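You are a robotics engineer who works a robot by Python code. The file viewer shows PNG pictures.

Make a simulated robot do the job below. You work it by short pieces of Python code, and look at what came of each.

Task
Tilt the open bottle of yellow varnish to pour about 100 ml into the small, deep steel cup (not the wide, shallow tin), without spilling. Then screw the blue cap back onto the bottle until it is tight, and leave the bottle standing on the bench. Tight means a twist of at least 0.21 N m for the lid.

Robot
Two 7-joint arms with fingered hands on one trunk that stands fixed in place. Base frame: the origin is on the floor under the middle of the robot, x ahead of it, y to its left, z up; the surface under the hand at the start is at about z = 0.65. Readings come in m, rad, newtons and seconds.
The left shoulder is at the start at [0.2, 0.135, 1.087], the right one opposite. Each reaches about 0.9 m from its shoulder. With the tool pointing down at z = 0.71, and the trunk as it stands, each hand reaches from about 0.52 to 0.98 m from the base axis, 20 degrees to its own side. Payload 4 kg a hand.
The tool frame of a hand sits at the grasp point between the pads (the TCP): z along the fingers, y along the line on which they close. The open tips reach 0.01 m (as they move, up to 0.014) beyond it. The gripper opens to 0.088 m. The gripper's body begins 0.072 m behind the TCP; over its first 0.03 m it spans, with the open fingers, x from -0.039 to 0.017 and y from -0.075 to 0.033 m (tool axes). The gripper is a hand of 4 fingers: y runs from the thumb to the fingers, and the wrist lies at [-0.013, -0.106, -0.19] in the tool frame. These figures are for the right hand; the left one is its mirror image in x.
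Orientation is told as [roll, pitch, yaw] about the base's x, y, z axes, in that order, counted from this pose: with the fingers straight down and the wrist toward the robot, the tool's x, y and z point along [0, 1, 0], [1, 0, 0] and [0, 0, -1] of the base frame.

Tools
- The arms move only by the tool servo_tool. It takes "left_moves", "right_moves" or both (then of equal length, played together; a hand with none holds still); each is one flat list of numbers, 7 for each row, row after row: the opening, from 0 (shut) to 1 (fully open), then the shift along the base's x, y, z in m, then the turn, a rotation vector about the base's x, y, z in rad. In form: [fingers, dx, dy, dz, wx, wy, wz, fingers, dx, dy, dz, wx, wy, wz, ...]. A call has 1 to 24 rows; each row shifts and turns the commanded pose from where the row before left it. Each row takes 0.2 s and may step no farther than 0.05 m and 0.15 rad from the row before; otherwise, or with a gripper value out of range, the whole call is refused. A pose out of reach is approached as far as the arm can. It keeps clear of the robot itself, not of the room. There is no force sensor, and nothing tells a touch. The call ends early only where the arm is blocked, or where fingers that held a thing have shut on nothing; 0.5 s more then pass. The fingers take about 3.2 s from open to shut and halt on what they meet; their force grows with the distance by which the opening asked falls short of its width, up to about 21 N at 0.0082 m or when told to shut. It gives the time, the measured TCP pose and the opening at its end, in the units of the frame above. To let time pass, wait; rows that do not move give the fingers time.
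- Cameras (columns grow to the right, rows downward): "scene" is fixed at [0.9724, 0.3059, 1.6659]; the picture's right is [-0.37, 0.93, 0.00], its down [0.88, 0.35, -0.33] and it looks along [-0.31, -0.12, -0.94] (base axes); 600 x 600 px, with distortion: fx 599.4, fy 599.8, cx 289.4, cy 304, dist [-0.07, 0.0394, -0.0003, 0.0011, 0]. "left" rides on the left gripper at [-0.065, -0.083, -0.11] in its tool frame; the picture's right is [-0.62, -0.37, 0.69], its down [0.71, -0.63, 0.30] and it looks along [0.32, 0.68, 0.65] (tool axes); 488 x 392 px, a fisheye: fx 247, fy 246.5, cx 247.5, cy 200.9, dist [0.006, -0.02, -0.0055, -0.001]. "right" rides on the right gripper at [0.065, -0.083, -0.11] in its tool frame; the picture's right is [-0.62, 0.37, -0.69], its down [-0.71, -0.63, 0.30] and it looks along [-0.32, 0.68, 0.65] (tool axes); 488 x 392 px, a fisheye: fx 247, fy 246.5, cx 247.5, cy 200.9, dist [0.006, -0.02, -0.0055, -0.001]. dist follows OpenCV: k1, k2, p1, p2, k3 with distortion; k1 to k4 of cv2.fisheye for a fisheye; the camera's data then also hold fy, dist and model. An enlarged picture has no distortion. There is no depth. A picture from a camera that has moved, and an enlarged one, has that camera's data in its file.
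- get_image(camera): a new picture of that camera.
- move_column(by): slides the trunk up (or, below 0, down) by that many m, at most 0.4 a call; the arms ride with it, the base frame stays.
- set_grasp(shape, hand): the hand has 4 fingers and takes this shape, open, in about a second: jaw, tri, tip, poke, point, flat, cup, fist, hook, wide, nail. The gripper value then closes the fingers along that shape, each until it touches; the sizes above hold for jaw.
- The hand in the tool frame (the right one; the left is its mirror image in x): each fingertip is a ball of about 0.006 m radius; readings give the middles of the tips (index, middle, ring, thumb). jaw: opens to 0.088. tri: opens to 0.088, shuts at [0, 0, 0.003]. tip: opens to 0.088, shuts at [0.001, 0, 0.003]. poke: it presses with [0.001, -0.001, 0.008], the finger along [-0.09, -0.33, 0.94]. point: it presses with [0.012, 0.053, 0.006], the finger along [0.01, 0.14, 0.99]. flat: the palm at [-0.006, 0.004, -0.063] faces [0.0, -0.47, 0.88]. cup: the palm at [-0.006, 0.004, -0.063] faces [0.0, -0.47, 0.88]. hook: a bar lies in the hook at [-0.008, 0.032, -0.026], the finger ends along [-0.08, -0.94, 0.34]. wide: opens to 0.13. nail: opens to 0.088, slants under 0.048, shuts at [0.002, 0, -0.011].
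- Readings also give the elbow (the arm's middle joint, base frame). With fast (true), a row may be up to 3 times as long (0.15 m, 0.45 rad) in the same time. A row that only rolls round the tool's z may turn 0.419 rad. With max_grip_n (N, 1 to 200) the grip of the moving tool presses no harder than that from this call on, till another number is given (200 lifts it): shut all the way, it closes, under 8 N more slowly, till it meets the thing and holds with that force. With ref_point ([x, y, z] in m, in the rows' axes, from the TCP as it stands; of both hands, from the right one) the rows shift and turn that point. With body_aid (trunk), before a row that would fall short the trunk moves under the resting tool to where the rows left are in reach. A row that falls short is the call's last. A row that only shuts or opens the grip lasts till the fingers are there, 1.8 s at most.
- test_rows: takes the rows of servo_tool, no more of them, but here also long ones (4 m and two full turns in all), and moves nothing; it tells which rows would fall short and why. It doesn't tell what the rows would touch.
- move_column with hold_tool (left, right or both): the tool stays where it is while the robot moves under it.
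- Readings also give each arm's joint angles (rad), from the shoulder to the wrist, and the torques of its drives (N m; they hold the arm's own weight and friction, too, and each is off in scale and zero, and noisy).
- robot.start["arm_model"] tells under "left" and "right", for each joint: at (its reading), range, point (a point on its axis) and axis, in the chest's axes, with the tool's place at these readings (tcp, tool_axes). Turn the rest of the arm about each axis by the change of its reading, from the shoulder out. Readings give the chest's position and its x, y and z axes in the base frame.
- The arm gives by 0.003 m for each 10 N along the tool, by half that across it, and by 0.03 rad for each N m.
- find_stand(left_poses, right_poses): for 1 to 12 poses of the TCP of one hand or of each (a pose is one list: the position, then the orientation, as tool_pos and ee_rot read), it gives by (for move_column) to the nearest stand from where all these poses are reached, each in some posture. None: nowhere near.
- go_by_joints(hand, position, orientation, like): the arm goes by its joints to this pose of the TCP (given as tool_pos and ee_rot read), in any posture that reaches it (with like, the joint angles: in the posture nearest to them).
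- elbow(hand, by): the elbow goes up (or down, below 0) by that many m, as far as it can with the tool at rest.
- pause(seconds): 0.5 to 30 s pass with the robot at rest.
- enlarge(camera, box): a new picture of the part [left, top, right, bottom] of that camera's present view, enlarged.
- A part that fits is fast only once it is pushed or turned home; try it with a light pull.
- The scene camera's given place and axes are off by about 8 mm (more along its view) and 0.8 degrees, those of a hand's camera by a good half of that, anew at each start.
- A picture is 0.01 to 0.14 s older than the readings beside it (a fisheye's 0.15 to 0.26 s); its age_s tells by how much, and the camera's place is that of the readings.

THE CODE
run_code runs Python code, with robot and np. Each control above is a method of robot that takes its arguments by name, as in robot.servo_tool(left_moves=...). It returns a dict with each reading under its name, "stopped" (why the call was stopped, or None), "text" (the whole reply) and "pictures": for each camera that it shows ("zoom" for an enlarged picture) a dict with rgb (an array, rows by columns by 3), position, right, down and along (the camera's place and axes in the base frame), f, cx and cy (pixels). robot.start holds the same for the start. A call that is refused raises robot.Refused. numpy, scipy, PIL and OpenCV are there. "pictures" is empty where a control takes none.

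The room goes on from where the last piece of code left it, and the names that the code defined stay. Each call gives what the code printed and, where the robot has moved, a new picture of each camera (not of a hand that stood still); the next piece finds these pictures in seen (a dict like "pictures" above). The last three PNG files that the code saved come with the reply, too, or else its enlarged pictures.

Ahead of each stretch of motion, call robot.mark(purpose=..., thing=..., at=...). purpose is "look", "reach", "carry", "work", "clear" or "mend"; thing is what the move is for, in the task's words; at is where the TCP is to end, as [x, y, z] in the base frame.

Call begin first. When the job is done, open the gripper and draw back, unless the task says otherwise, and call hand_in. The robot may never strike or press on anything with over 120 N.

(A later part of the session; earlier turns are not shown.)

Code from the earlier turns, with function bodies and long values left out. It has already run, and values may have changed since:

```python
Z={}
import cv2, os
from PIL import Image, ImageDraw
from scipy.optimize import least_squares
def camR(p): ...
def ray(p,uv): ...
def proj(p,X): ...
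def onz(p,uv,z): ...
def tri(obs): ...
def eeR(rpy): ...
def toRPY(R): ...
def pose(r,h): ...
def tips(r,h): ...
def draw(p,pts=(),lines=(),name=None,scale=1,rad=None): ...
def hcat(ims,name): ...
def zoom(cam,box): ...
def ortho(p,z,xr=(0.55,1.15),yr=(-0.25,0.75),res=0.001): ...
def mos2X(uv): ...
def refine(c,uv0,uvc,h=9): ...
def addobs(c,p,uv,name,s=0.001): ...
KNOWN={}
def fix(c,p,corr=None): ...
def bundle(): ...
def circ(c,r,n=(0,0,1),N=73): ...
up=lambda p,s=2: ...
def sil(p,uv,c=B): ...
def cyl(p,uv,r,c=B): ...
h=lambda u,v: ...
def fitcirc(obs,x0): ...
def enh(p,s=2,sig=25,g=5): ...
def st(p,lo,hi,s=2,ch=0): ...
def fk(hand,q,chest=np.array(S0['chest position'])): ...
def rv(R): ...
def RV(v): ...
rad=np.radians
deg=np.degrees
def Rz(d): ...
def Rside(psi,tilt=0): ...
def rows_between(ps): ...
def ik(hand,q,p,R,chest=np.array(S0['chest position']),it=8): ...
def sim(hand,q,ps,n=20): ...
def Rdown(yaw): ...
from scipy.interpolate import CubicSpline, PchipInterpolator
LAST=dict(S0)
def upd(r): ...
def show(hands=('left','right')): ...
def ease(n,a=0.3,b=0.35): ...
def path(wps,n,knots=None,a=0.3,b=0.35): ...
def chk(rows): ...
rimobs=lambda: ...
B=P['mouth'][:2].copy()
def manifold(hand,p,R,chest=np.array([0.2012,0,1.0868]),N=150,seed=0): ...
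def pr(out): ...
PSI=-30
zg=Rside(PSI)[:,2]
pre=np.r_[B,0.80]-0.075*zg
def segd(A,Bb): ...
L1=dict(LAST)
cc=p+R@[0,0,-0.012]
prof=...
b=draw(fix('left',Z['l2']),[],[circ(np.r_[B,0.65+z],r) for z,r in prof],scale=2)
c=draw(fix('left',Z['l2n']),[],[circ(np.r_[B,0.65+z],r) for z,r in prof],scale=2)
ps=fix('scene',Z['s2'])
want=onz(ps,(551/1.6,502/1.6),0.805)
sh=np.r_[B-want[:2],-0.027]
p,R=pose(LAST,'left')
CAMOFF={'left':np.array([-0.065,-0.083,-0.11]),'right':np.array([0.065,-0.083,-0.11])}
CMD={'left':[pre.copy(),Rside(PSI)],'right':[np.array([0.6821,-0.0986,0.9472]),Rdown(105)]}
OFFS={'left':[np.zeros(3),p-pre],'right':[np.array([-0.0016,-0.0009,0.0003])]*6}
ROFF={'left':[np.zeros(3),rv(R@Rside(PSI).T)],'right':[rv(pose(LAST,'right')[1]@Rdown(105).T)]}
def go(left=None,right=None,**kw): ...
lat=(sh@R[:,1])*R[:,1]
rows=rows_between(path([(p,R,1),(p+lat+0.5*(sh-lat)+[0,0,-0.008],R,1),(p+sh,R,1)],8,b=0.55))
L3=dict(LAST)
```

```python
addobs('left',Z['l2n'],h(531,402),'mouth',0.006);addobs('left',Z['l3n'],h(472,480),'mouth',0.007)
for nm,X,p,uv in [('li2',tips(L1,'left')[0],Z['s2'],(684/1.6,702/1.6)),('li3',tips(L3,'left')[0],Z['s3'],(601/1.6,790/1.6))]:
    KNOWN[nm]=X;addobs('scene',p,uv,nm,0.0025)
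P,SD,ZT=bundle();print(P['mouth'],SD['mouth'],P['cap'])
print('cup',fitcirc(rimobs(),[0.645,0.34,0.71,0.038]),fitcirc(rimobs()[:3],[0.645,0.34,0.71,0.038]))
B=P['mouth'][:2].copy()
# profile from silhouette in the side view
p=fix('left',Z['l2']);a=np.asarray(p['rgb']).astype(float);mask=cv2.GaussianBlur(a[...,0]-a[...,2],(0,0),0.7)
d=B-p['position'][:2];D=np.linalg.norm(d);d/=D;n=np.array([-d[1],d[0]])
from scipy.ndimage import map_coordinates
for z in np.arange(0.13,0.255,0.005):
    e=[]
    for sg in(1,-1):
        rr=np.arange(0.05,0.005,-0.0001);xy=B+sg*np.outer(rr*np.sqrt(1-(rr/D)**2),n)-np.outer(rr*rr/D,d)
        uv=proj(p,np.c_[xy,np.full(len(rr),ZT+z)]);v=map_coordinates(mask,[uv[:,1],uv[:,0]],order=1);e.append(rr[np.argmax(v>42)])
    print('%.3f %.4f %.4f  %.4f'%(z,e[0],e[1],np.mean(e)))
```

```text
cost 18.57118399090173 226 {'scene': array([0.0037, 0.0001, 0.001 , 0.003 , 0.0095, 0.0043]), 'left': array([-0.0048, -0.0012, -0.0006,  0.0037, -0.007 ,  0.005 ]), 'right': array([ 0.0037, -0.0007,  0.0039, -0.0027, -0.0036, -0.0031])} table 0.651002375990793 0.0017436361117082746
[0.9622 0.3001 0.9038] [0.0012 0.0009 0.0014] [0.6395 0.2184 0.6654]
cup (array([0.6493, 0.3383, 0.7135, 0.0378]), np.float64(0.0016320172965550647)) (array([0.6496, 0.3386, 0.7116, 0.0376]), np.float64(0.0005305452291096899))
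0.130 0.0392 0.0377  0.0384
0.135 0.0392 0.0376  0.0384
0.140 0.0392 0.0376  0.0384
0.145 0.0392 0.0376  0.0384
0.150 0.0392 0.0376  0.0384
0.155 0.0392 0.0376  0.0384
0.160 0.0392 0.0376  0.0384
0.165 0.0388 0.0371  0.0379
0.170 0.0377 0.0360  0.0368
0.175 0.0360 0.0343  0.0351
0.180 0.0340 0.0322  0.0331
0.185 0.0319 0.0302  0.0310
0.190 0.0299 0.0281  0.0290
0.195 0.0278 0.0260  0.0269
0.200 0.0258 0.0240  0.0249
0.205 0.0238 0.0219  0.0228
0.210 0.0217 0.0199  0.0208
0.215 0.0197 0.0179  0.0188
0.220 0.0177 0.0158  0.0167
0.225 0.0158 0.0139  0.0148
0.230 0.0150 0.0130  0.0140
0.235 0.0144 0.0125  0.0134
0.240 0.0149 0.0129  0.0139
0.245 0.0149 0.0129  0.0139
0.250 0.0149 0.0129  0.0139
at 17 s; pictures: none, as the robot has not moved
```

```python
HB=0.2528
zz=np.arange(0.002,HB,0.0005);rin=np.interp(zz,[0,0.006,0.16,0.17,0.18,0.225,0.23,0.26],[0.034,0.0384,0.0384,0.0368,0.0331,0.0148,0.014,0.014])-0.0012
def Vret(t,head=0):
    t=rad(t);lv=HB*np.cos(t)-rin[-1]*np.sin(t)+head;u=np.clip((lv-zz*np.cos(t))/np.sin(t)/rin,-1,1)
    return (rin**2*(np.arcsin(u)+u*np.sqrt(1-u*u)+np.pi/2)).sum()*0.0005*1e6
print('V at 0.051',(np.pi*rin[zz<0.051]**2).sum()*0.0005*1e6)
print([(t,round(Vret(t))) for t in (70,80,85,88,89,90,91,92,93,94,95,96,97,98,100,103)])
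def est(hh):
    return CMD[hh][0]+np.mean(OFFS[hh],axis=0),RV(np.mean(ROFF[hh],axis=0))@CMD[hh][1]
pg,Rg=est('left');CMDG=[CMD['left'][0].copy(),CMD['left'][1].copy()]
M=onz(fix('scene',Z['s4']),(434/1.6,558/1.6),0.9038);Rg=CMD['left'][1];MT=Rg.T@(M-pg);print('mouth in tool',MT,pg)
LIP=MT+[0,0.013,0]
CUP=np.array([0.6494,0.3385,0.7116]);mdir=-Rside(PSI,90)[:,0]
LIPW=CUP-0.012*mdir+[0,0,0.022]
def lippose(t,off=np.zeros(3),g=0):
    R=Rside(PSI,t);return (LIPW+off-R@LIP,R,g)
th=np.linspace(0,2*np.pi,24,endpoint=False)
BP=np.vstack([np.c_[np.full(24,HB-z),(r+0.0012)*np.cos(th),(r+0.0012)*np.sin(th)] for z,r in list(zip(zz,rin))[::10]])+MT
OB={'cup':(CUP[:2],0.038,0.712),'stator':((0.927,0.2),0.043,0.712),'bell':((0.683,0.06),0.068,0.715),'match':((0.742,0.322),0.033,0.667)}
def clear(p,R):
    X=p+BP@R.T;o={'table':X[:,2].min()-0.651}
    for k,(c,r,zt) in OB.items():
        o[k]=np.hypot(np.maximum(np.linalg.norm(X[:,:2]-c,axis=1)-r,0),np.maximum(X[:,2]-zt,0)).min()
    k=min(o,key=o.get);return k,round(float(o[k]),3)
def simpath(hand,PP,q=None,every=1):
    q=LAST[hand+'_joint angles'] if q is None else q
    for i,(p,R,g) in enumerate(PP):
        q,e,A=ik(hand,q,p,R)
        if i%every==0 or i==len(PP)-1: print(i,q.round(2),'e%.4f'%e,p.round(3),'el',A[3].round(2),*( ('tilt %.0f'%deg(np.arccos(-R[2,0])),clear(p,R)) if hand=='left' else ()))
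    return q
p1=pg+[-0.005,0,0.03]
PP=path([(p1,Rg,0),(np.array([0.80,0.268,0.835]),Rside(PSI,18),0),(np.array([0.65,0.228,0.805]),Rside(PSI,52),0),lippose(78,np.array([0,0,0.04]))],24)
print(chk(rows_between(PP)));q=simpath('left',PP,every=2)
q=simpath('left',[lippose(t,np.array([0,0,max(0,(88-t)*0.004)])) for t in range(80,102,3)],q)
```

```text
V at 0.051 211.52605136007864
[(70, 790), (80, 609), (85, 423), (88, 306), (89, 268), (90, 231), (91, 195), (92, 161), (93, 128), (94, 98), (95, 72), (96, 50), (97, 35), (98, 25), (100, 11), (103, 2)]
mouth in tool [-0.1299  0.0006 -0.0023] [0.9659 0.2977 0.7739]
(24, np.float64(0.0268), np.float64(0.0904))
0 [ 0.52  1.67  0.47  0.93  2.63  0.9  -1.74] e0.0000 [0.961 0.298 0.804] el [0.52 0.29 1.02] tilt 0 ('stator', 0.023)
2 [ 0.55  1.62  0.47  1.04  2.65  0.93 -1.77] e0.0000 [0.948 0.296 0.808] el [0.52 0.31 1.04] tilt 1 ('stator', 0.016)
4 [ 0.61  1.53  0.48  1.29  2.68  1.01 -1.8 ] e0.0000 [0.913 0.29  0.818] el [0.51 0.33 1.07] tilt 5 ('stator', 0.004)
6 [ 0.69  1.43  0.5   1.57  2.71  1.1  -1.81] e0.0000 [0.864 0.281 0.829] el [0.49 0.35 1.11] tilt 10 ('stator', 0.018)
8 [ 0.77  1.36  0.51  1.8   2.72  1.16 -1.8 ] e0.0000 [0.813 0.271 0.835] el [0.47 0.37 1.13] tilt 16 ('match', 0.053)
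10 [ 0.84  1.32  0.52  1.98  2.73  1.18 -1.75] e0.0000 [0.765 0.259 0.833] el [0.45 0.39 1.15] tilt 24 ('match', 0.057)
12 [ 0.91  1.31  0.53  2.13  2.72  1.16 -1.69] e0.0000 [0.719 0.247 0.825] el [0.43 0.4  1.15] tilt 34 ('bell', 0.04)
14 [ 0.98  1.31  0.53  2.25  2.69  1.12 -1.61] e0.0000 [0.678 0.235 0.814] el [0.41 0.42 1.15] tilt 44 ('bell', 0.023)
16 [ 1.06  1.32  0.53  2.32  2.65  1.04 -1.52] e0.0000 [0.643 0.227 0.802] el [0.39 0.44 1.14] tilt 54 ('bell', 0.025)
18 [ 1.13  1.35  0.52  2.35  2.59  0.95 -1.43] e0.0000 [0.615 0.221 0.788] el [0.37 0.45 1.14] tilt 64 ('bell', 0.038)
20 [ 1.19  1.38  0.51  2.36  2.53  0.85 -1.34] e0.0000 [0.595 0.217 0.774] el [0.35 0.46 1.12] tilt 71 ('table', 0.049)
22 [ 1.23  1.41  0.51  2.35  2.49  0.78 -1.28] e0.0000 [0.584 0.215 0.764] el [0.34 0.47 1.11] tilt 76 ('table', 0.047)
24 [ 1.24  1.41  0.51  2.34  2.47  0.75 -1.26] e0.0000 [0.58  0.215 0.76 ] el [0.33 0.47 1.11] tilt 78 ('cup', 0.045)
0 [ 1.26  1.42  0.51  2.33  2.46  0.72 -1.23] e0.0000 [0.58  0.214 0.756] el [0.33 0.47 1.11] tilt 80 ('cup', 0.04)
1 [ 1.28  1.44  0.53  2.31  2.44  0.66 -1.19] e0.0000 [0.58  0.214 0.751] el [0.32 0.47 1.1 ] tilt 83 ('cup', 0.033)
2 [ 1.3   1.45  0.54  2.29  2.41  0.6  -1.14] e0.0000 [0.58  0.214 0.746] el [0.32 0.48 1.1 ] tilt 86 ('cup', 0.024)
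3 [ 1.32  1.46  0.56  2.27  2.39  0.54 -1.09] e0.0000 [0.58  0.214 0.745] el [0.31 0.48 1.1 ] tilt 89 ('cup', 0.019)
4 [ 1.35  1.45  0.59  2.27  2.38  0.47 -1.04] e0.0000 [0.581 0.215 0.752] el [0.3  0.48 1.1 ] tilt 92 ('cup', 0.02)
5 [ 1.38  1.45  0.63  2.27  2.37  0.4  -0.99] e0.0000 [0.581 0.216 0.758] el [0.29 0.48 1.1 ] tilt 95 ('cup', 0.021)
6 [ 1.42  1.45  0.67  2.27  2.36  0.32 -0.95] e0.0000 [0.582 0.217 0.765] el [0.28 0.49 1.1 ] tilt 98 ('cup', 0.021)
7 [ 1.46  1.45  0.71  2.26  2.35  0.24 -0.9 ] e0.0000 [0.583 0.219 0.772] el [0.27 0.49 1.1 ] tilt 101 ('cup', 0.021)
at 17 s; pictures: none, as the robot has not moved
```

```python
robot.mark(purpose='carry',thing='open bottle of yellow varnish',at=[float(x) for x in lippose(78,np.array([0,0,0.04]))[0]])
pg,_=est('left')
rows=rows_between(path([(pg,Rg,0),(pg+[-0.004,0,0.04],Rg,0)],5))
go(left=rows);show(['left'])
Z['l5n']=zoom('left',[355,55,440,140]);Z['l5b']=zoom('left',[125,245,275,392]);L5=dict(LAST)
hcat([up(Z[k],1) for k in('l4n','l5n','l4b','l5b')],'b.png')
```

```text
left reading - command [-0.0009 -0.0012 -0.0003] [-0.002  -0.0014  0.0038]
t 18.9 stopped None chest [0.2021, 0.0009, 1.0876]
left [0.9611, 0.2948, 0.8127] [-1.573, 0.001, 1.051] open 0.0783 
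  tips [[-0.005, 0.0451, 0.0046], [0.0093, 0.0421, 0.004], [0.0236, 0.0435, 0.0015], [0.0011, -0.0411, 0.0041]] 
  q [0.522, 1.635, 0.475, 0.976, 2.651, 0.909, -1.765] tau [-0.25, -23.92, 3.46, -4.31, -0.21, 1.34, 0.03] elbow [0.5188, 0.2966, 1.0316]
at 19 s; pictures: scene, left, b.png
```

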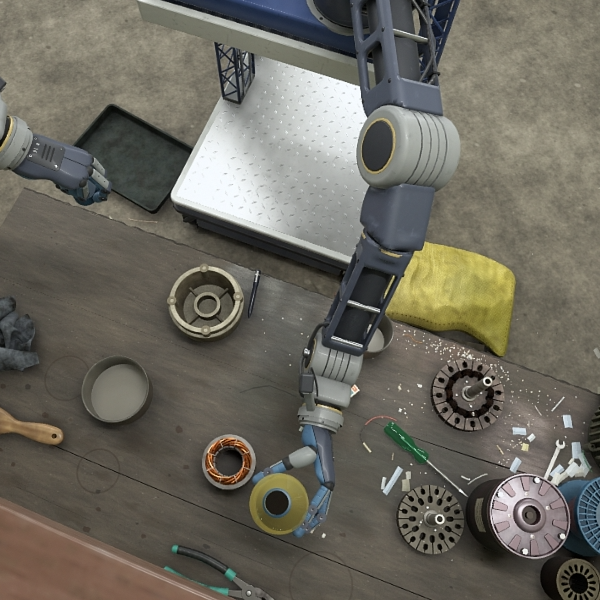

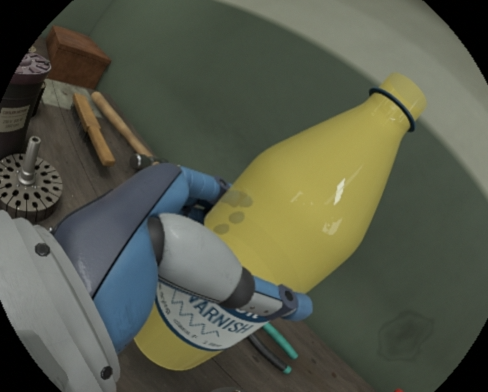

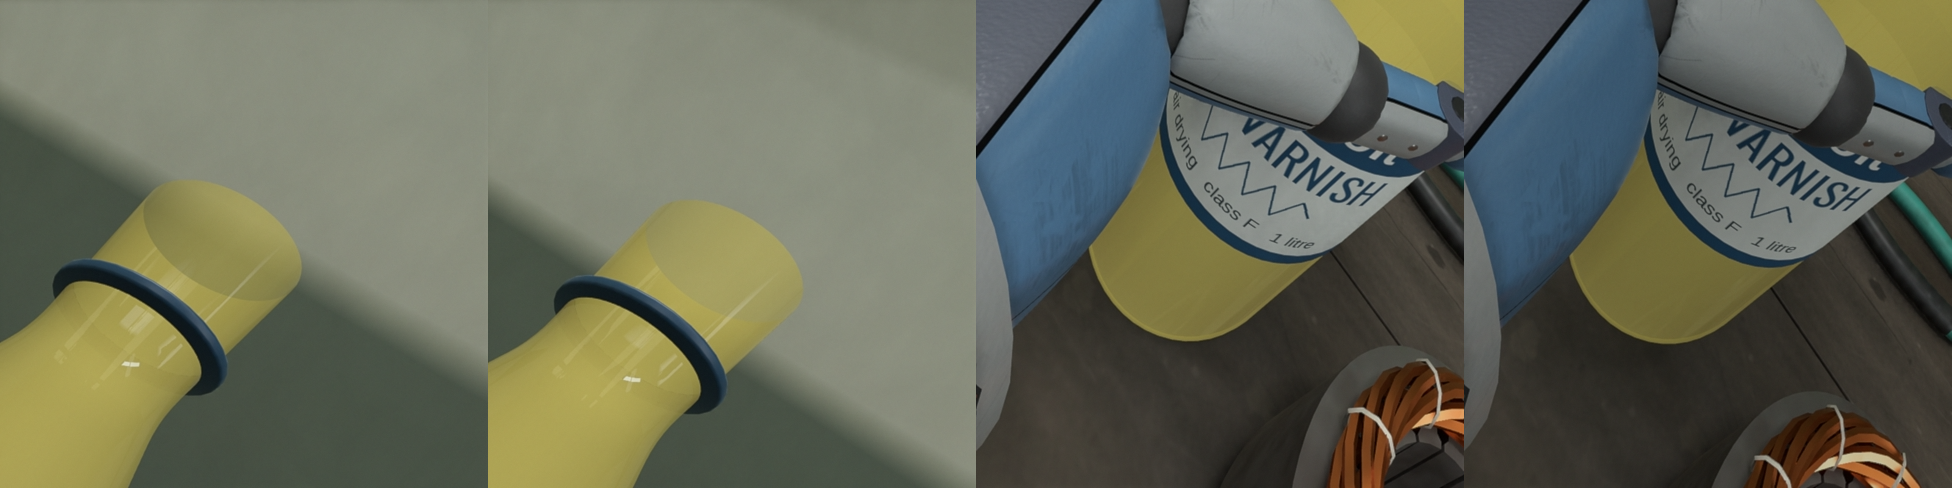

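```python
p1,_=est('left')
PP=path([(p1,Rg,0),(np.array([0.86,0.285,0.838]),Rside(PSI,2),0),(np.array([0.76,0.265,0.84]),Rside(PSI,17),0),(np.array([0.65,0.236,0.815]),Rside(PSI,48),0),lippose(76,np.array([0,0,0.048]))],24,a=0.25,b=0.4)
rows=rows_between(PP);print(chk(rows));q=simpath('left',PP,every=2)
t=robot.test_rows(left_moves=rows)['text'];print(t)
if t.startswith('every') and min(clear(p,R)[1] for p,R,_ in PP)>0.015:
    go(left=rows);show(['left'])
```

```text
(24, np.float64(0.0317), np.float64(0.0929))
0 [ 0.52  1.64  0.47  0.96  2.64  0.9  -1.75] e0.0000 [0.962 0.297 0.814] el [0.52 0.3  1.03] tilt 0 ('stator', 0.023)
2 [ 0.55  1.59  0.47  1.08  2.66  0.95 -1.79] e0.0000 [0.947 0.296 0.819] el [0.52 0.31 1.05] tilt 0 ('stator', 0.018)
4 [ 0.62  1.5   0.47  1.33  2.68  1.08 -1.85] e0.0000 [0.906 0.291 0.831] el [0.5  0.33 1.08] tilt 0 ('stator', 0.014)
6 [ 0.7   1.42  0.47  1.61  2.68  1.21 -1.88] e0.0000 [0.85  0.283 0.838] el [0.49 0.35 1.11] tilt 3 ('stator', 0.034)
8 [ 0.78  1.35  0.48  1.87  2.69  1.27 -1.86] e0.0000 [0.789 0.271 0.84 ] el [0.47 0.38 1.13] tilt 11 ('match', 0.05)
10 [ 0.86  1.3   0.5   2.07  2.7   1.26 -1.79] e0.0000 [0.74  0.26  0.839] el [0.44 0.39 1.15] tilt 22 ('cup', 0.058)
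12 [ 0.93  1.29  0.51  2.19  2.69  1.22 -1.7 ] e0.0000 [0.7   0.25  0.832] el [0.43 0.41 1.16] tilt 32 ('bell', 0.046)
14 [ 1.    1.29  0.51  2.28  2.67  1.15 -1.62] e0.0000 [0.667 0.241 0.821] el [0.41 0.42 1.16] tilt 42 ('bell', 0.034)
16 [ 1.06  1.3   0.51  2.34  2.63  1.07 -1.52] e0.0000 [0.637 0.232 0.809] el [0.39 0.44 1.15] tilt 53 ('bell', 0.035)
18 [ 1.12  1.33  0.5   2.37  2.58  0.97 -1.43] e0.0000 [0.612 0.225 0.793] el [0.37 0.45 1.14] tilt 62 ('bell', 0.044)
20 [ 1.17  1.36  0.49  2.37  2.52  0.89 -1.35] e0.0000 [0.594 0.219 0.778] el [0.35 0.46 1.13] tilt 69 ('table', 0.05)
22 [ 1.21  1.39  0.49  2.36  2.49  0.82 -1.29] e0.0000 [0.584 0.216 0.767] el [0.34 0.46 1.12] tilt 74 ('table', 0.047)
24 [ 1.22  1.4   0.49  2.35  2.47  0.8  -1.27] e0.0000 [0.581 0.215 0.763] el [0.34 0.47 1.12] tilt 76 ('table', 0.046)
every row is in reach
left fingertips at the last pose, as now bent (base frame): [[0.592, 0.226, 0.72], [0.585, 0.214, 0.72], [0.576, 0.204, 0.716], [0.579, 0.203, 0.802]]
at 19 s; pictures: scene
```

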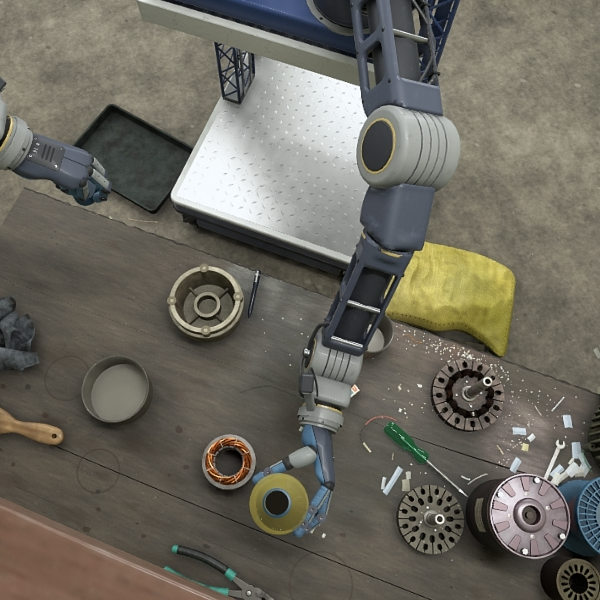

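```python
PP=path([(p1,Rg,0),(np.array([0.86,0.297,0.848]),Rside(PSI,2),0),(np.array([0.76,0.27,0.848]),Rside(PSI,17),0),(np.array([0.65,0.236,0.817]),Rside(PSI,48),0),lippose(76,np.array([0,0,0.048]))],24,a=0.25,b=0.4)
rows=rows_between(PP);print(chk(rows),min(clear(p,R)[1] for p,R,_ in PP))
t=robot.test_rows(left_moves=rows)['text'];print(t)
if t.startswith('every') and min(clear(p,R)[1] for p,R,_ in PP)>0.015:
    go(left=rows);show(['left'])
    Z['l6n']=zoom('left',[355,55,440,140]);Z['l6b']=zoom('left',[125,245,275,392]);L6=dict(LAST)
    hcat([up(Z[k],1) for k in('l4n','l6n','l4b','l6b')],'b.png')
    Z['s6']=zoom('scene',[215,170,425,380]);up(Z['s6'],1.5).save('a.png')
```

```text
(24, np.float64(0.0321), np.float64(0.0929)) 0.017
every row is in reach
left fingertips at the last pose, as now bent (base frame): [[0.592, 0.226, 0.72], [0.585, 0.214, 0.72], [0.576, 0.204, 0.715], [0.579, 0.203, 0.802]]
left reading - command [0.0007 0.0013 0.0011] [0.0026 0.0037 0.0006]
t 24.2 stopped None chest [0.2017, 0.001, 1.0873]
left [0.5818, 0.2152, 0.7638] [-1.552, 1.326, 1.066] open 0.0771 
  tips [[-0.0061, 0.0437, 0.0042], [0.0093, 0.0421, 0.004], [0.0236, 0.0435, 0.0015], [-0.0005, -0.0398, 0.0039]] 
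  q [1.225, 1.4, 0.497, 2.36, 2.485, 0.794, -1.288] tau [0.19, -14.71, 4.11, 2.58, -0.63, 0.53, 0.09] elbow [0.3403, 0.4677, 1.1183]
at 24 s; pictures: scene, left, b.png, a.png
```

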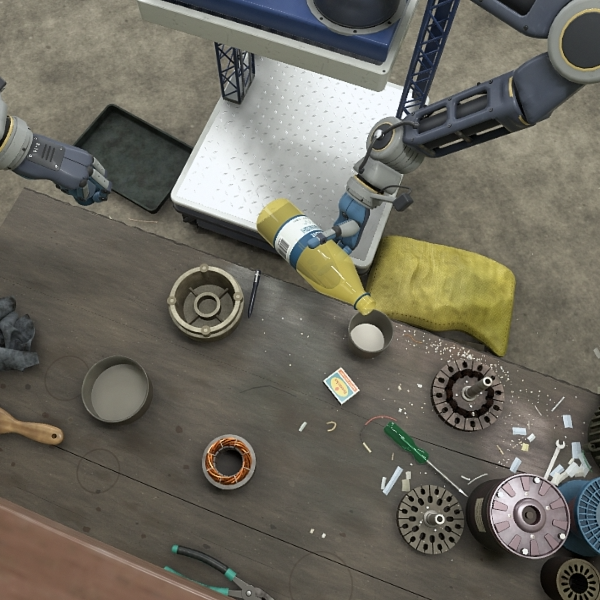

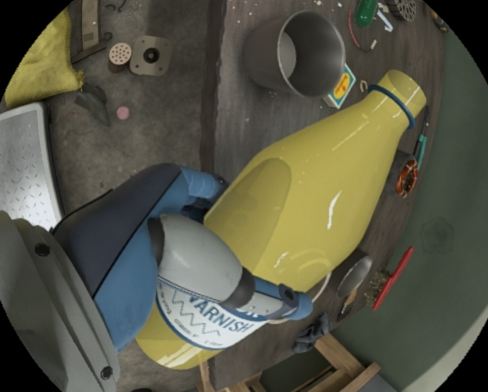

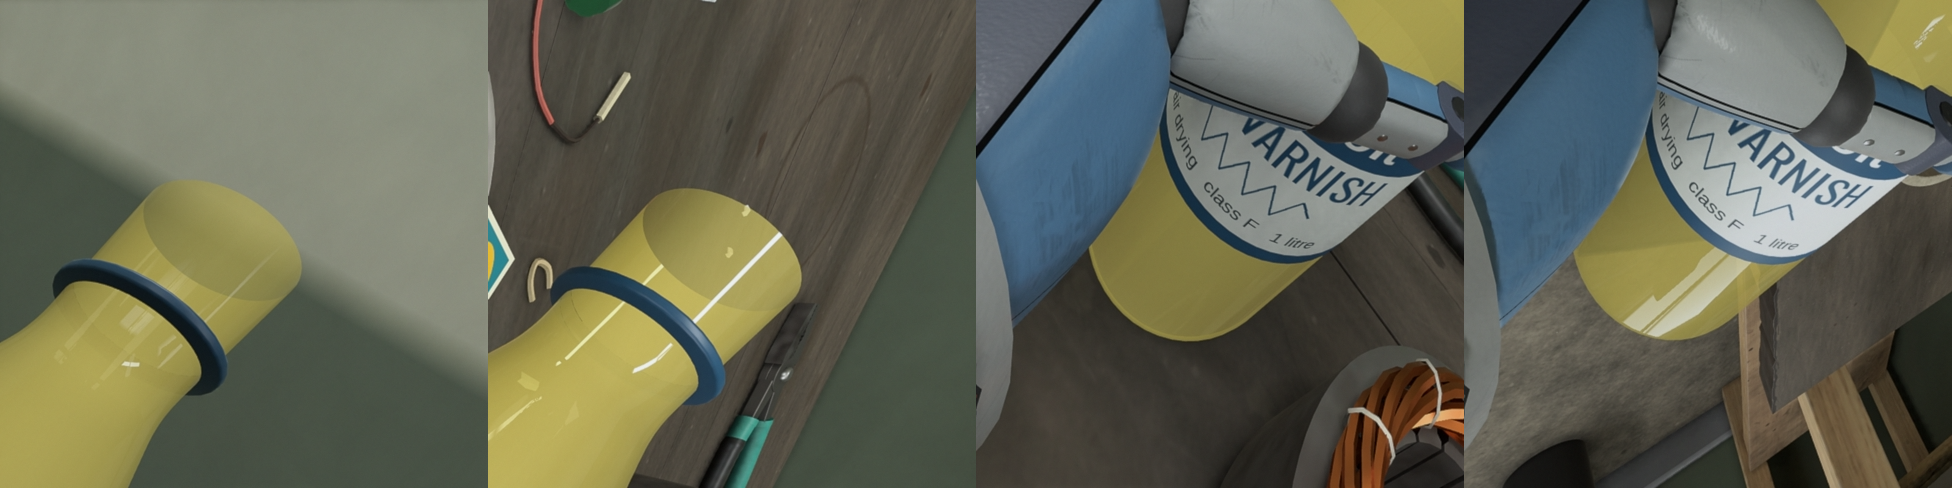

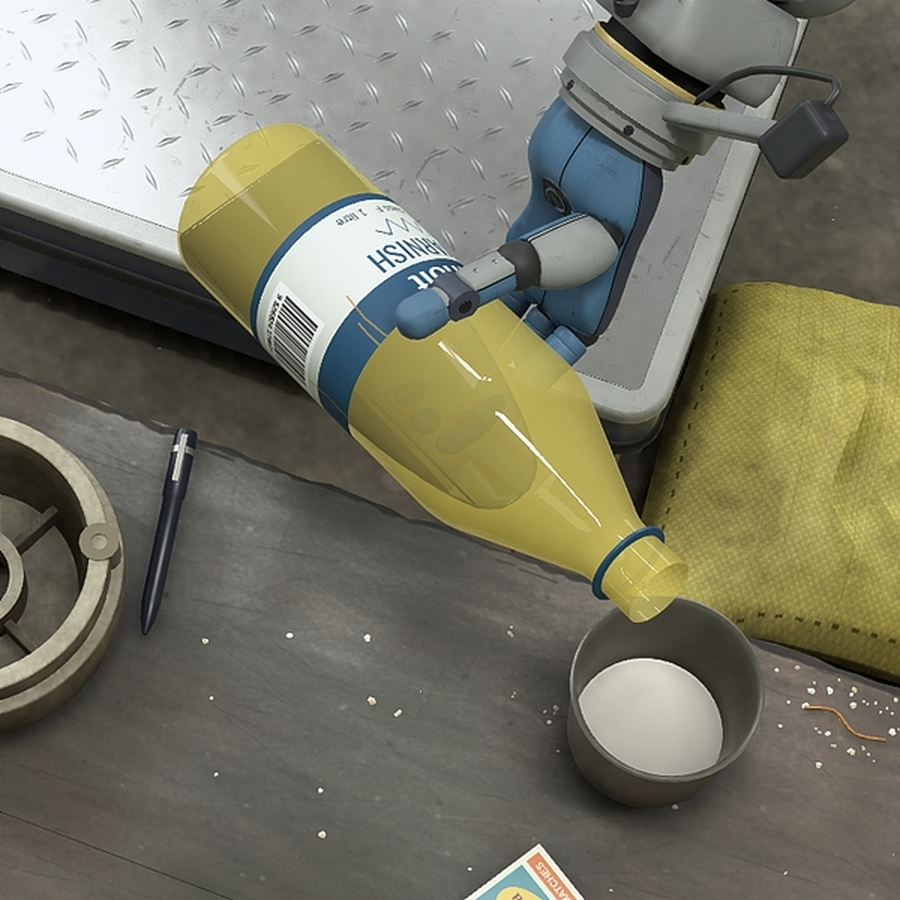

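```python
pc,_=est('left');Rc=CMD['left'][1]
Z['s6n']=zoom('scene',[335,280,405,350]);Z['l6']=zoom('left',[200,120,380,300]);Z['l6c']=zoom('left',[240,0,350,110])
Mw,e=tri([(fix('scene',Z['s6']),(660/1.5,593/1.5)),(fix('left',Z['l6n']),(234,249.5))]);print(Mw,e,'pred',pc+Rc@MT,'in tool',Rc.T@(Mw-pc))
def level_for(V,t):
    from scipy.optimize import brentq
    return brentq(lambda hd:Vret(t,hd)-V,-0.2,0.1)
def bottle_lines(Mw,ax,V=None):
    L=[circ(Mw-ax*(HB-z),r,ax) for z,r in[(0.004,0.0375),(0.0525,0.0386),(0.119,0.0386),(HB,0.014),(0.2365,0.017)]]
    if V:
        t=deg(np.arccos(ax[2]));lv=HB*np.cos(rad(t))-rin[-1]*np.sin(rad(t))+level_for(V,t);u=(lv-zz*np.cos(rad(t)))/np.sin(rad(t));ok=np.abs(u)<rin
        upv=np.array([0,0,1.])-ax*ax[2];upv/=np.linalg.norm(upv);sd=np.cross(upv,ax);w=np.sqrt(rin[ok]**2-u[ok]**2);C=Mw-np.outer(HB-zz[ok],ax)+np.outer(u[ok],upv)
        A=np.vstack([C+np.outer(w,sd),(C-np.outer(w,sd))[::-1]]);L.append(np.vstack([A,A[:1]]))
    return L
GC=np.array([0,0.0008,-0.0023]);ax=Mw-(pc+Rc@GC);ax/=np.linalg.norm(ax);print('tilt',deg(np.arccos(ax[2])))
a=draw(fix('scene',Z['s6']),[],bottle_lines(Mw,ax,211),scale=1.6);b=draw(fix('left',Z['l6']),[],bottle_lines(Mw,ax,211),scale=2);hcat([a,b],'a.png')
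hcat([draw(fix('scene',Z['s6n']),[],bottle_lines(Mw,ax)+[circ(CUP,0.0376)],scale=1.5),draw(fix('left',Z['l6c']),[],[circ(CUP,0.0376),circ(np.r_[CUP[:2],0.6525],0.031)],scale=2)],'b.png')
```

```text
[0.6443 0.3234 0.7949] [1.0, 1.0] pred [0.642  0.3254 0.7943] in tool [-0.1294 -0.0001  0.0007]
tilt 75.59517028194537
at 24 s; pictures: a.png, b.png
```

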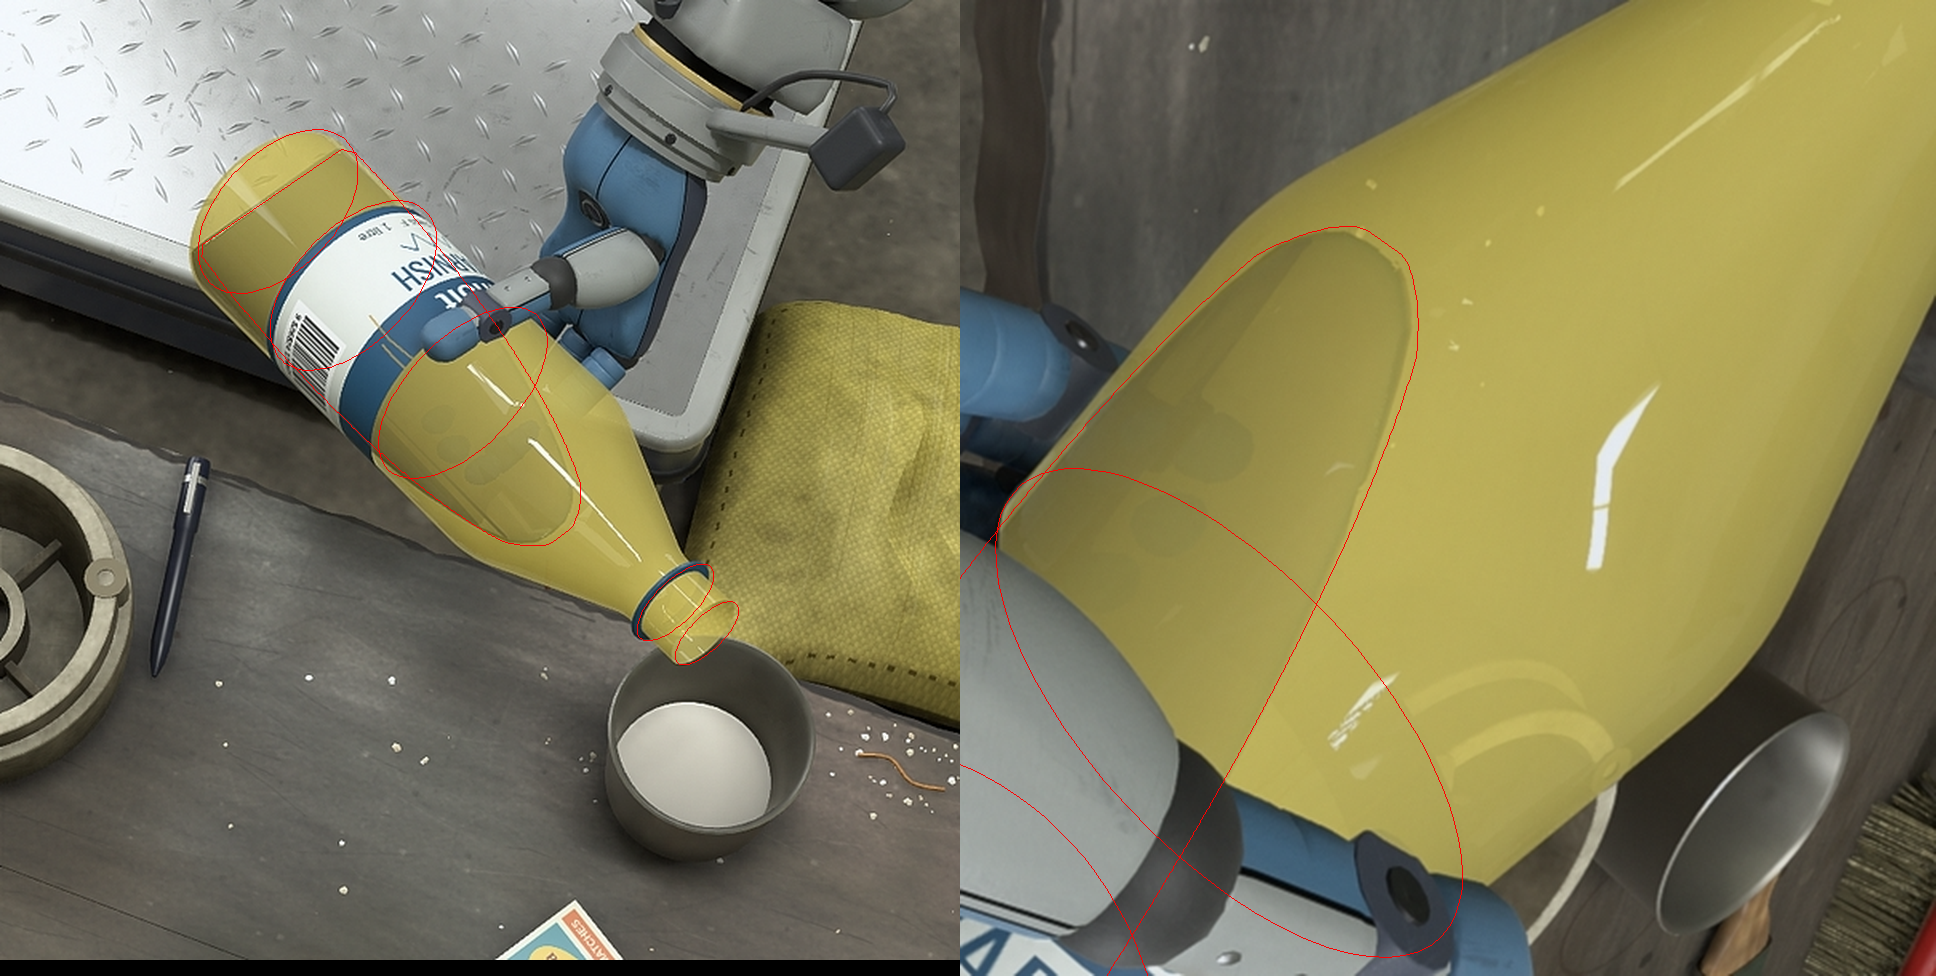

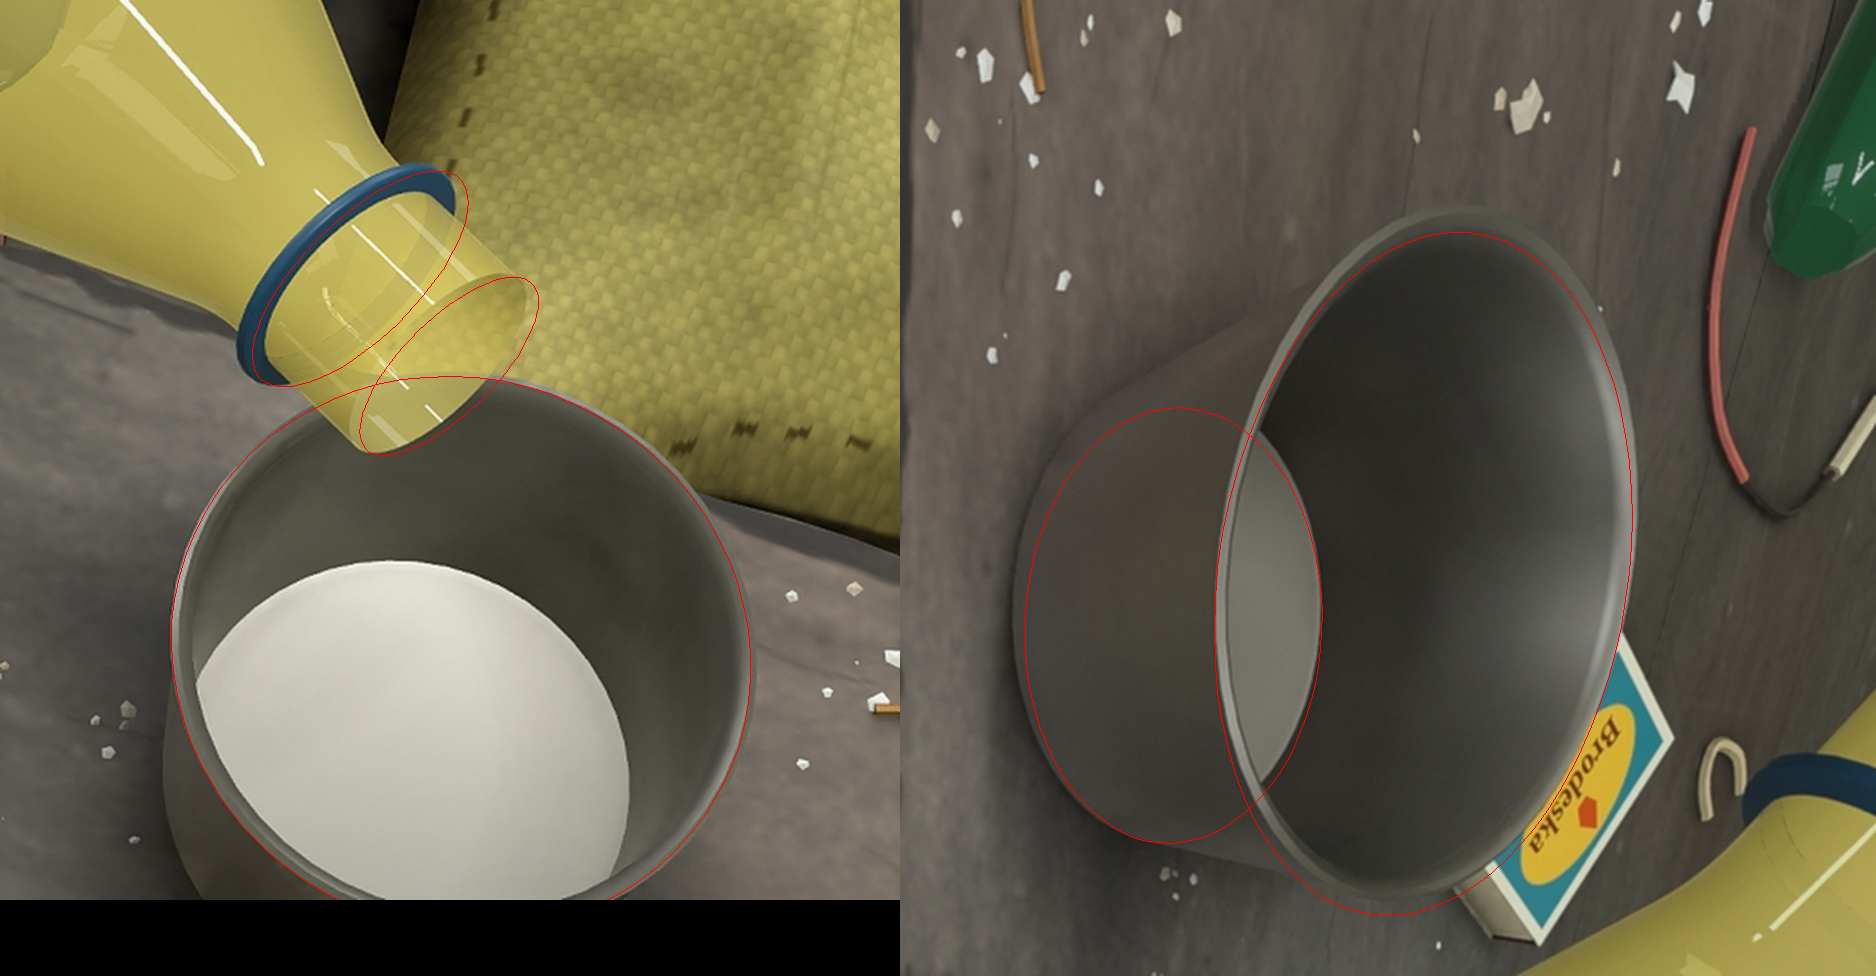

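```python
g=lambda p,gm:Image.fromarray((255*(np.asarray(p['rgb'])/255.)**gm).astype(np.uint8))
from PIL import ImageOps
def sideview(p,c,zr=(0.64,0.725),w=0.05,res=0.0001):
    d=c-p['position'][:2];D=np.linalg.norm(d);d=d/D;n=np.array([-d[1],d[0]]);rr=np.arange(-w,w,res);zs=np.arange(zr[1],zr[0],-res)
    xy=c+np.outer(rr*np.sqrt(1-(rr/D)**2),n)-np.outer(rr*rr/D,d)
    X=np.concatenate([np.broadcast_to(xy,(len(zs),)+xy.shape),np.broadcast_to(zs[:,None,None],(len(zs),len(rr),1))],2)
    cc=(X-p['position'])@camR(p).T;uv=(cc[...,:2]/cc[...,2:]*p['f']+[p['cx'],p['cy']]).astype(np.float32)
    return ImageOps.autocontrast(Image.fromarray(cv2.remap(np.asarray(p['rgb']).astype(np.uint8),uv[...,0],uv[...,1],cv2.INTER_LINEAR)),cutoff=3)
hcat([sideview(fix('right',Z['r1_cup']),CUP[:2]),sideview(fix('left',Z['l6c']),CUP[:2])],'a.png')
ps=fix('scene',Z['s_cup']);k=1.5
def fitz(p,L,z,k=1):
    X=np.array([onz(p,((u+.5)/k-.5,(v+.5)/k-.5),z)[:2] for u,v in L]);s=least_squares(lambda x:np.linalg.norm(X-x[:2],axis=1)-x[2],np.r_[X.mean(0),0.03]);return s.x
print('rim outer',fitz(ps,[(171,430),(757,440),(450,154),(480,714)],0.7116,k),'inner',fitz(ps,[(191,430),(738,440),(450,170),(478,695)],0.7116,k))
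for z in(0.652,0.654,0.656):print('floor',z,fitz(ps,[(196,465),(395,343),(630,565),(560,408),(270,385),(612,655)],z,k))
```

```text
rim outer [0.649  0.3387 0.038 ] inner [0.6488 0.3388 0.0355]
floor 0.652 [0.6492 0.3389 0.0309]
floor 0.654 [0.6498 0.3388 0.0308]
floor 0.656 [0.6505 0.3388 0.0308]
at 24 s; pictures: a.png
```

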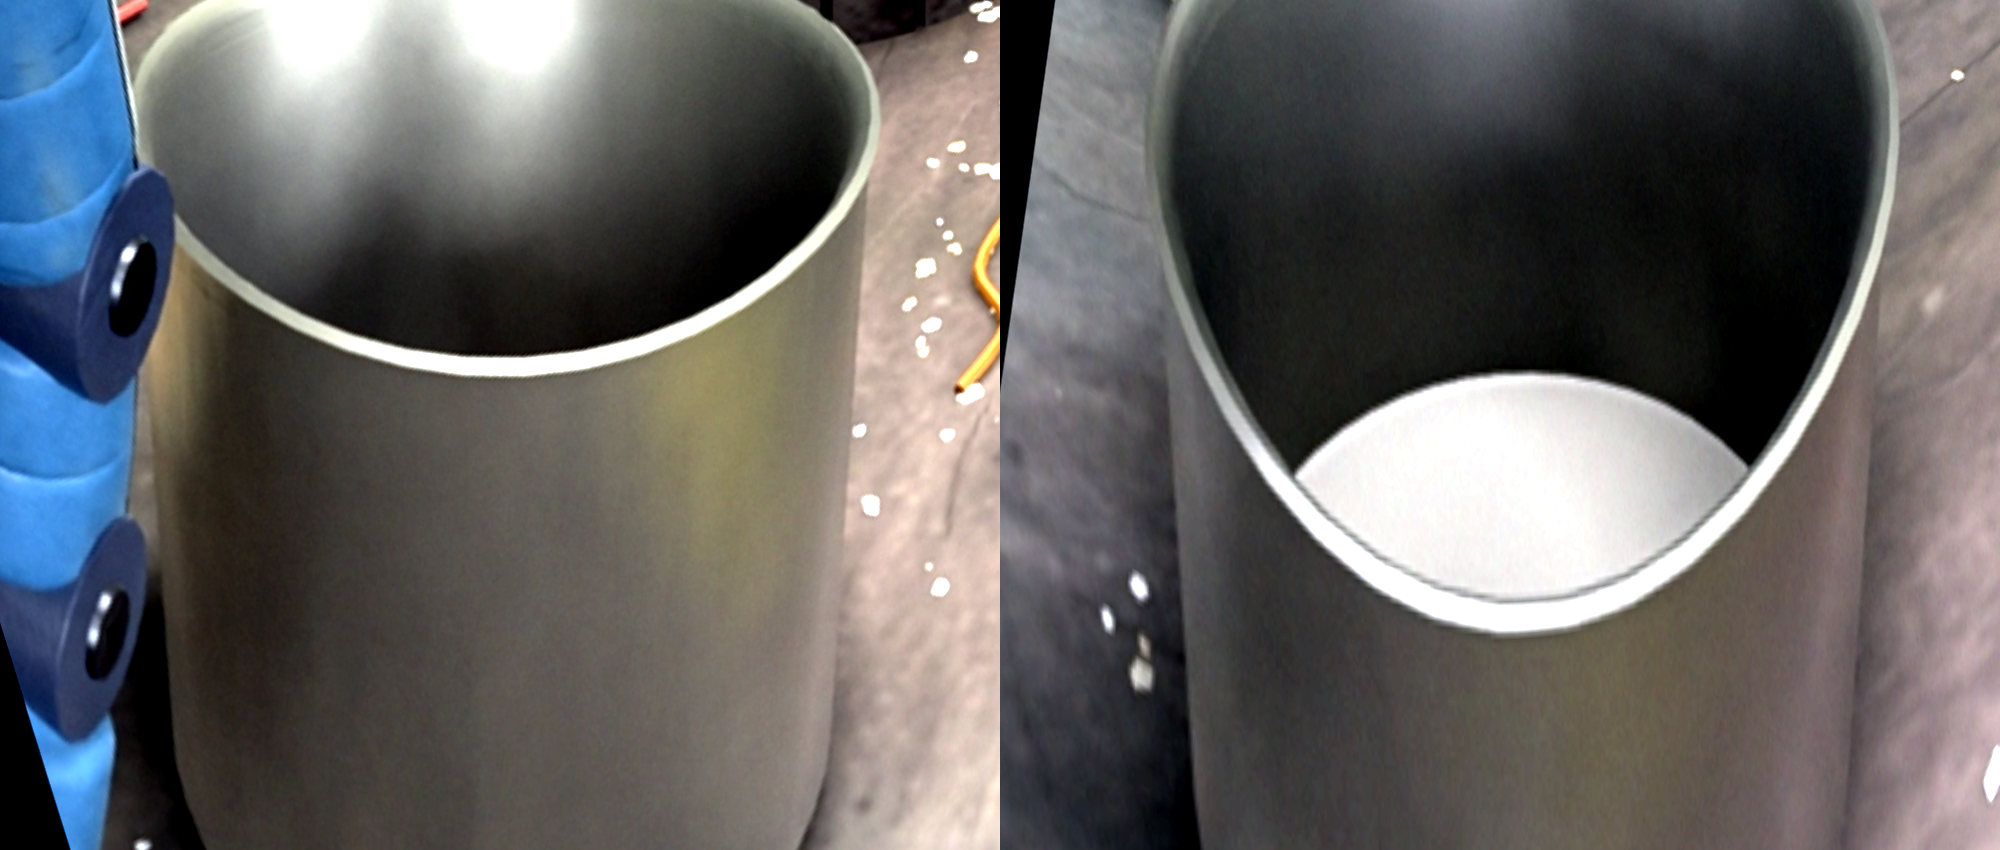

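```python
MT=np.array([-0.1294,0.0002,0.0]);LIP=MT+[0,0.013,0];CUP=np.array([0.649,0.3387,0.7116]);LIPW=CUP-0.010*mdir+[0,0,0.021]
robot.mark(purpose='work',thing='pour about 100 ml of varnish into the small, deep steel cup',at=[float(x) for x in lippose(94)[0]])
n=20;T=PchipInterpolator([0,1,4,10,15,19,20],[76,76.4,80.5,88,90.6,91.9,92])(np.arange(n+1))
off0=pc+Rc@LIP-LIPW;w=1-np.r_[ease(12,0.3,0.6),np.ones(8)]
PP=[lippose(t,off0*ww) for t,ww in zip(T,w)];rows=rows_between(PP);print(chk(rows),[clear(p,R)[1] for p,R,_ in PP])
go(left=rows);TILT=92;show(['left'])
def look():
    a=zoom('scene',[325,285,415,375]);b=zoom('left',[290,25,430,165]);hcat([up(a,1.6),up(b,2)],'a.png');return a,b
sa,lb=look()
```

```text
(20, np.float64(0.003), np.float64(0.0272)) [0.047, 0.047, 0.047, 0.044, 0.04, 0.036, 0.032, 0.027, 0.024, 0.021, 0.018, 0.017, 0.016, 0.017, 0.017, 0.017, 0.017, 0.018, 0.018, 0.018, 0.018]
left reading - command [0.0006 0.0018 0.0002] [0.0032 0.0029 0.0021]
t 28.3 stopped None chest [0.2011, 0.0007, 1.0858]
left [0.5803, 0.2192, 0.7497] [1.45, 1.537, -2.213] open 0.077 
  tips [[-0.0047, 0.044, 0.0045], [0.0086, 0.0433, 0.0043], [0.0229, 0.0434, -0.0002], [-0.0002, -0.0393, 0.0044]] 
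  q [1.356, 1.445, 0.588, 2.278, 2.372, 0.466, -1.035] tau [-0.06, -14.95, 4.64, 2.58, -0.58, 0.49, 0.04] elbow [0.2973, 0.4822, 1.1018]
at 29 s; pictures: scene, left, a.png
```

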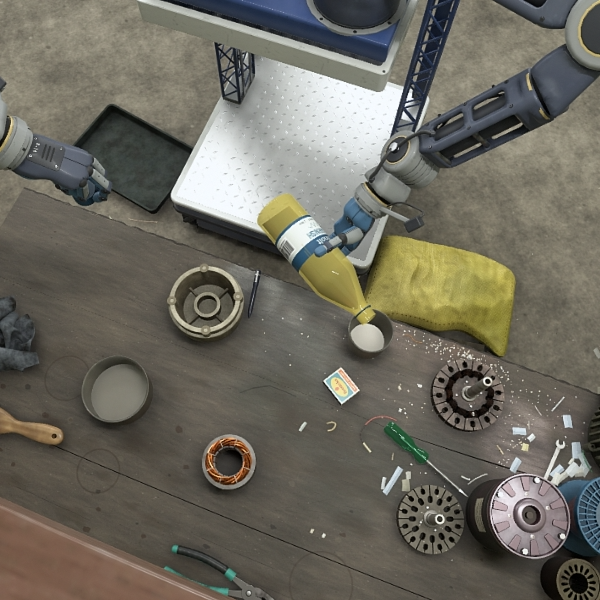

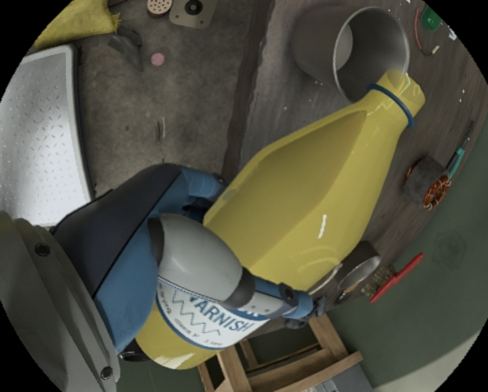

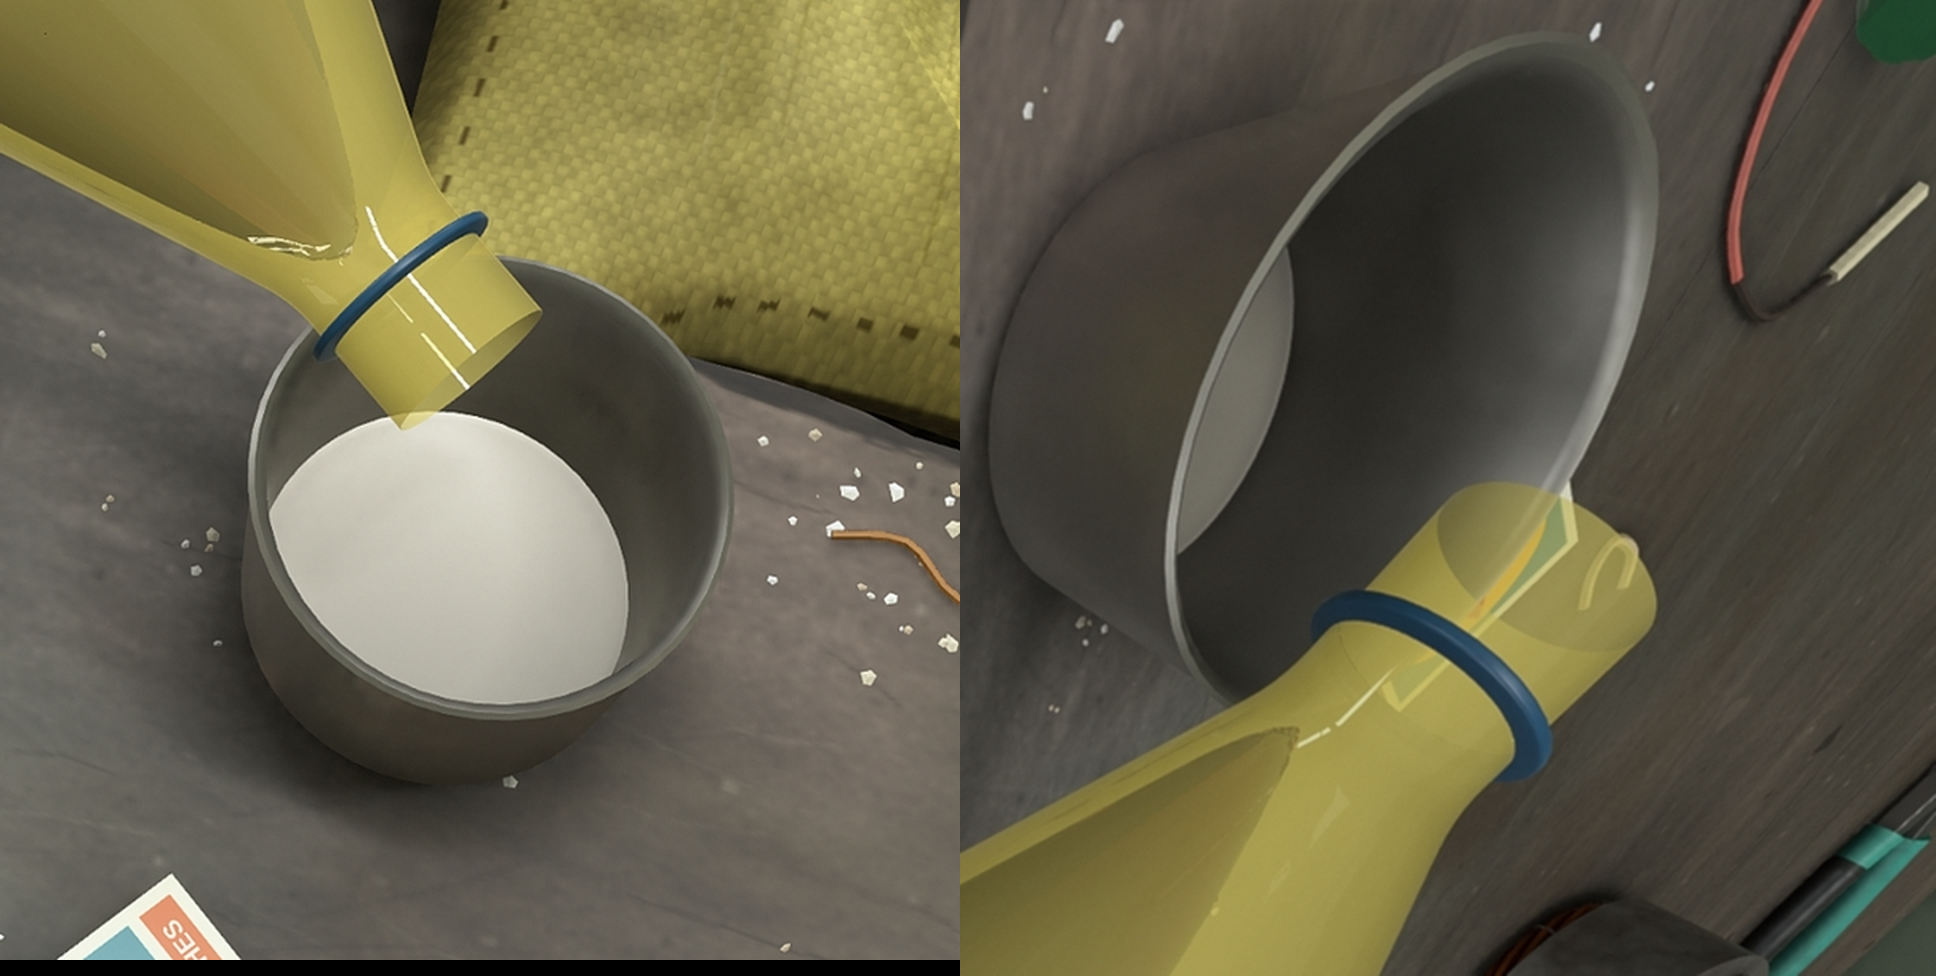

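```python
def tilt_to(t1,n,hold=0):
    global TILT
    PP=[lippose(t) for t in list(np.linspace(TILT,t1,n+1))+[t1]*hold];r=go(left=rows_between(PP));TILT=t1;print('t',r['t'],'tool tilt',deg(np.arccos(-pose(r,'left')[1][2,0])))
tilt_to(94,6,2)
sa,lb=look()
```

```text
left reading - command [0.0001 0.0012 0.0003] [0.0028 0.0007 0.0001]
t 30.7 tool tilt 93.88271652922796
at 31 s; pictures: scene, left, a.png
```

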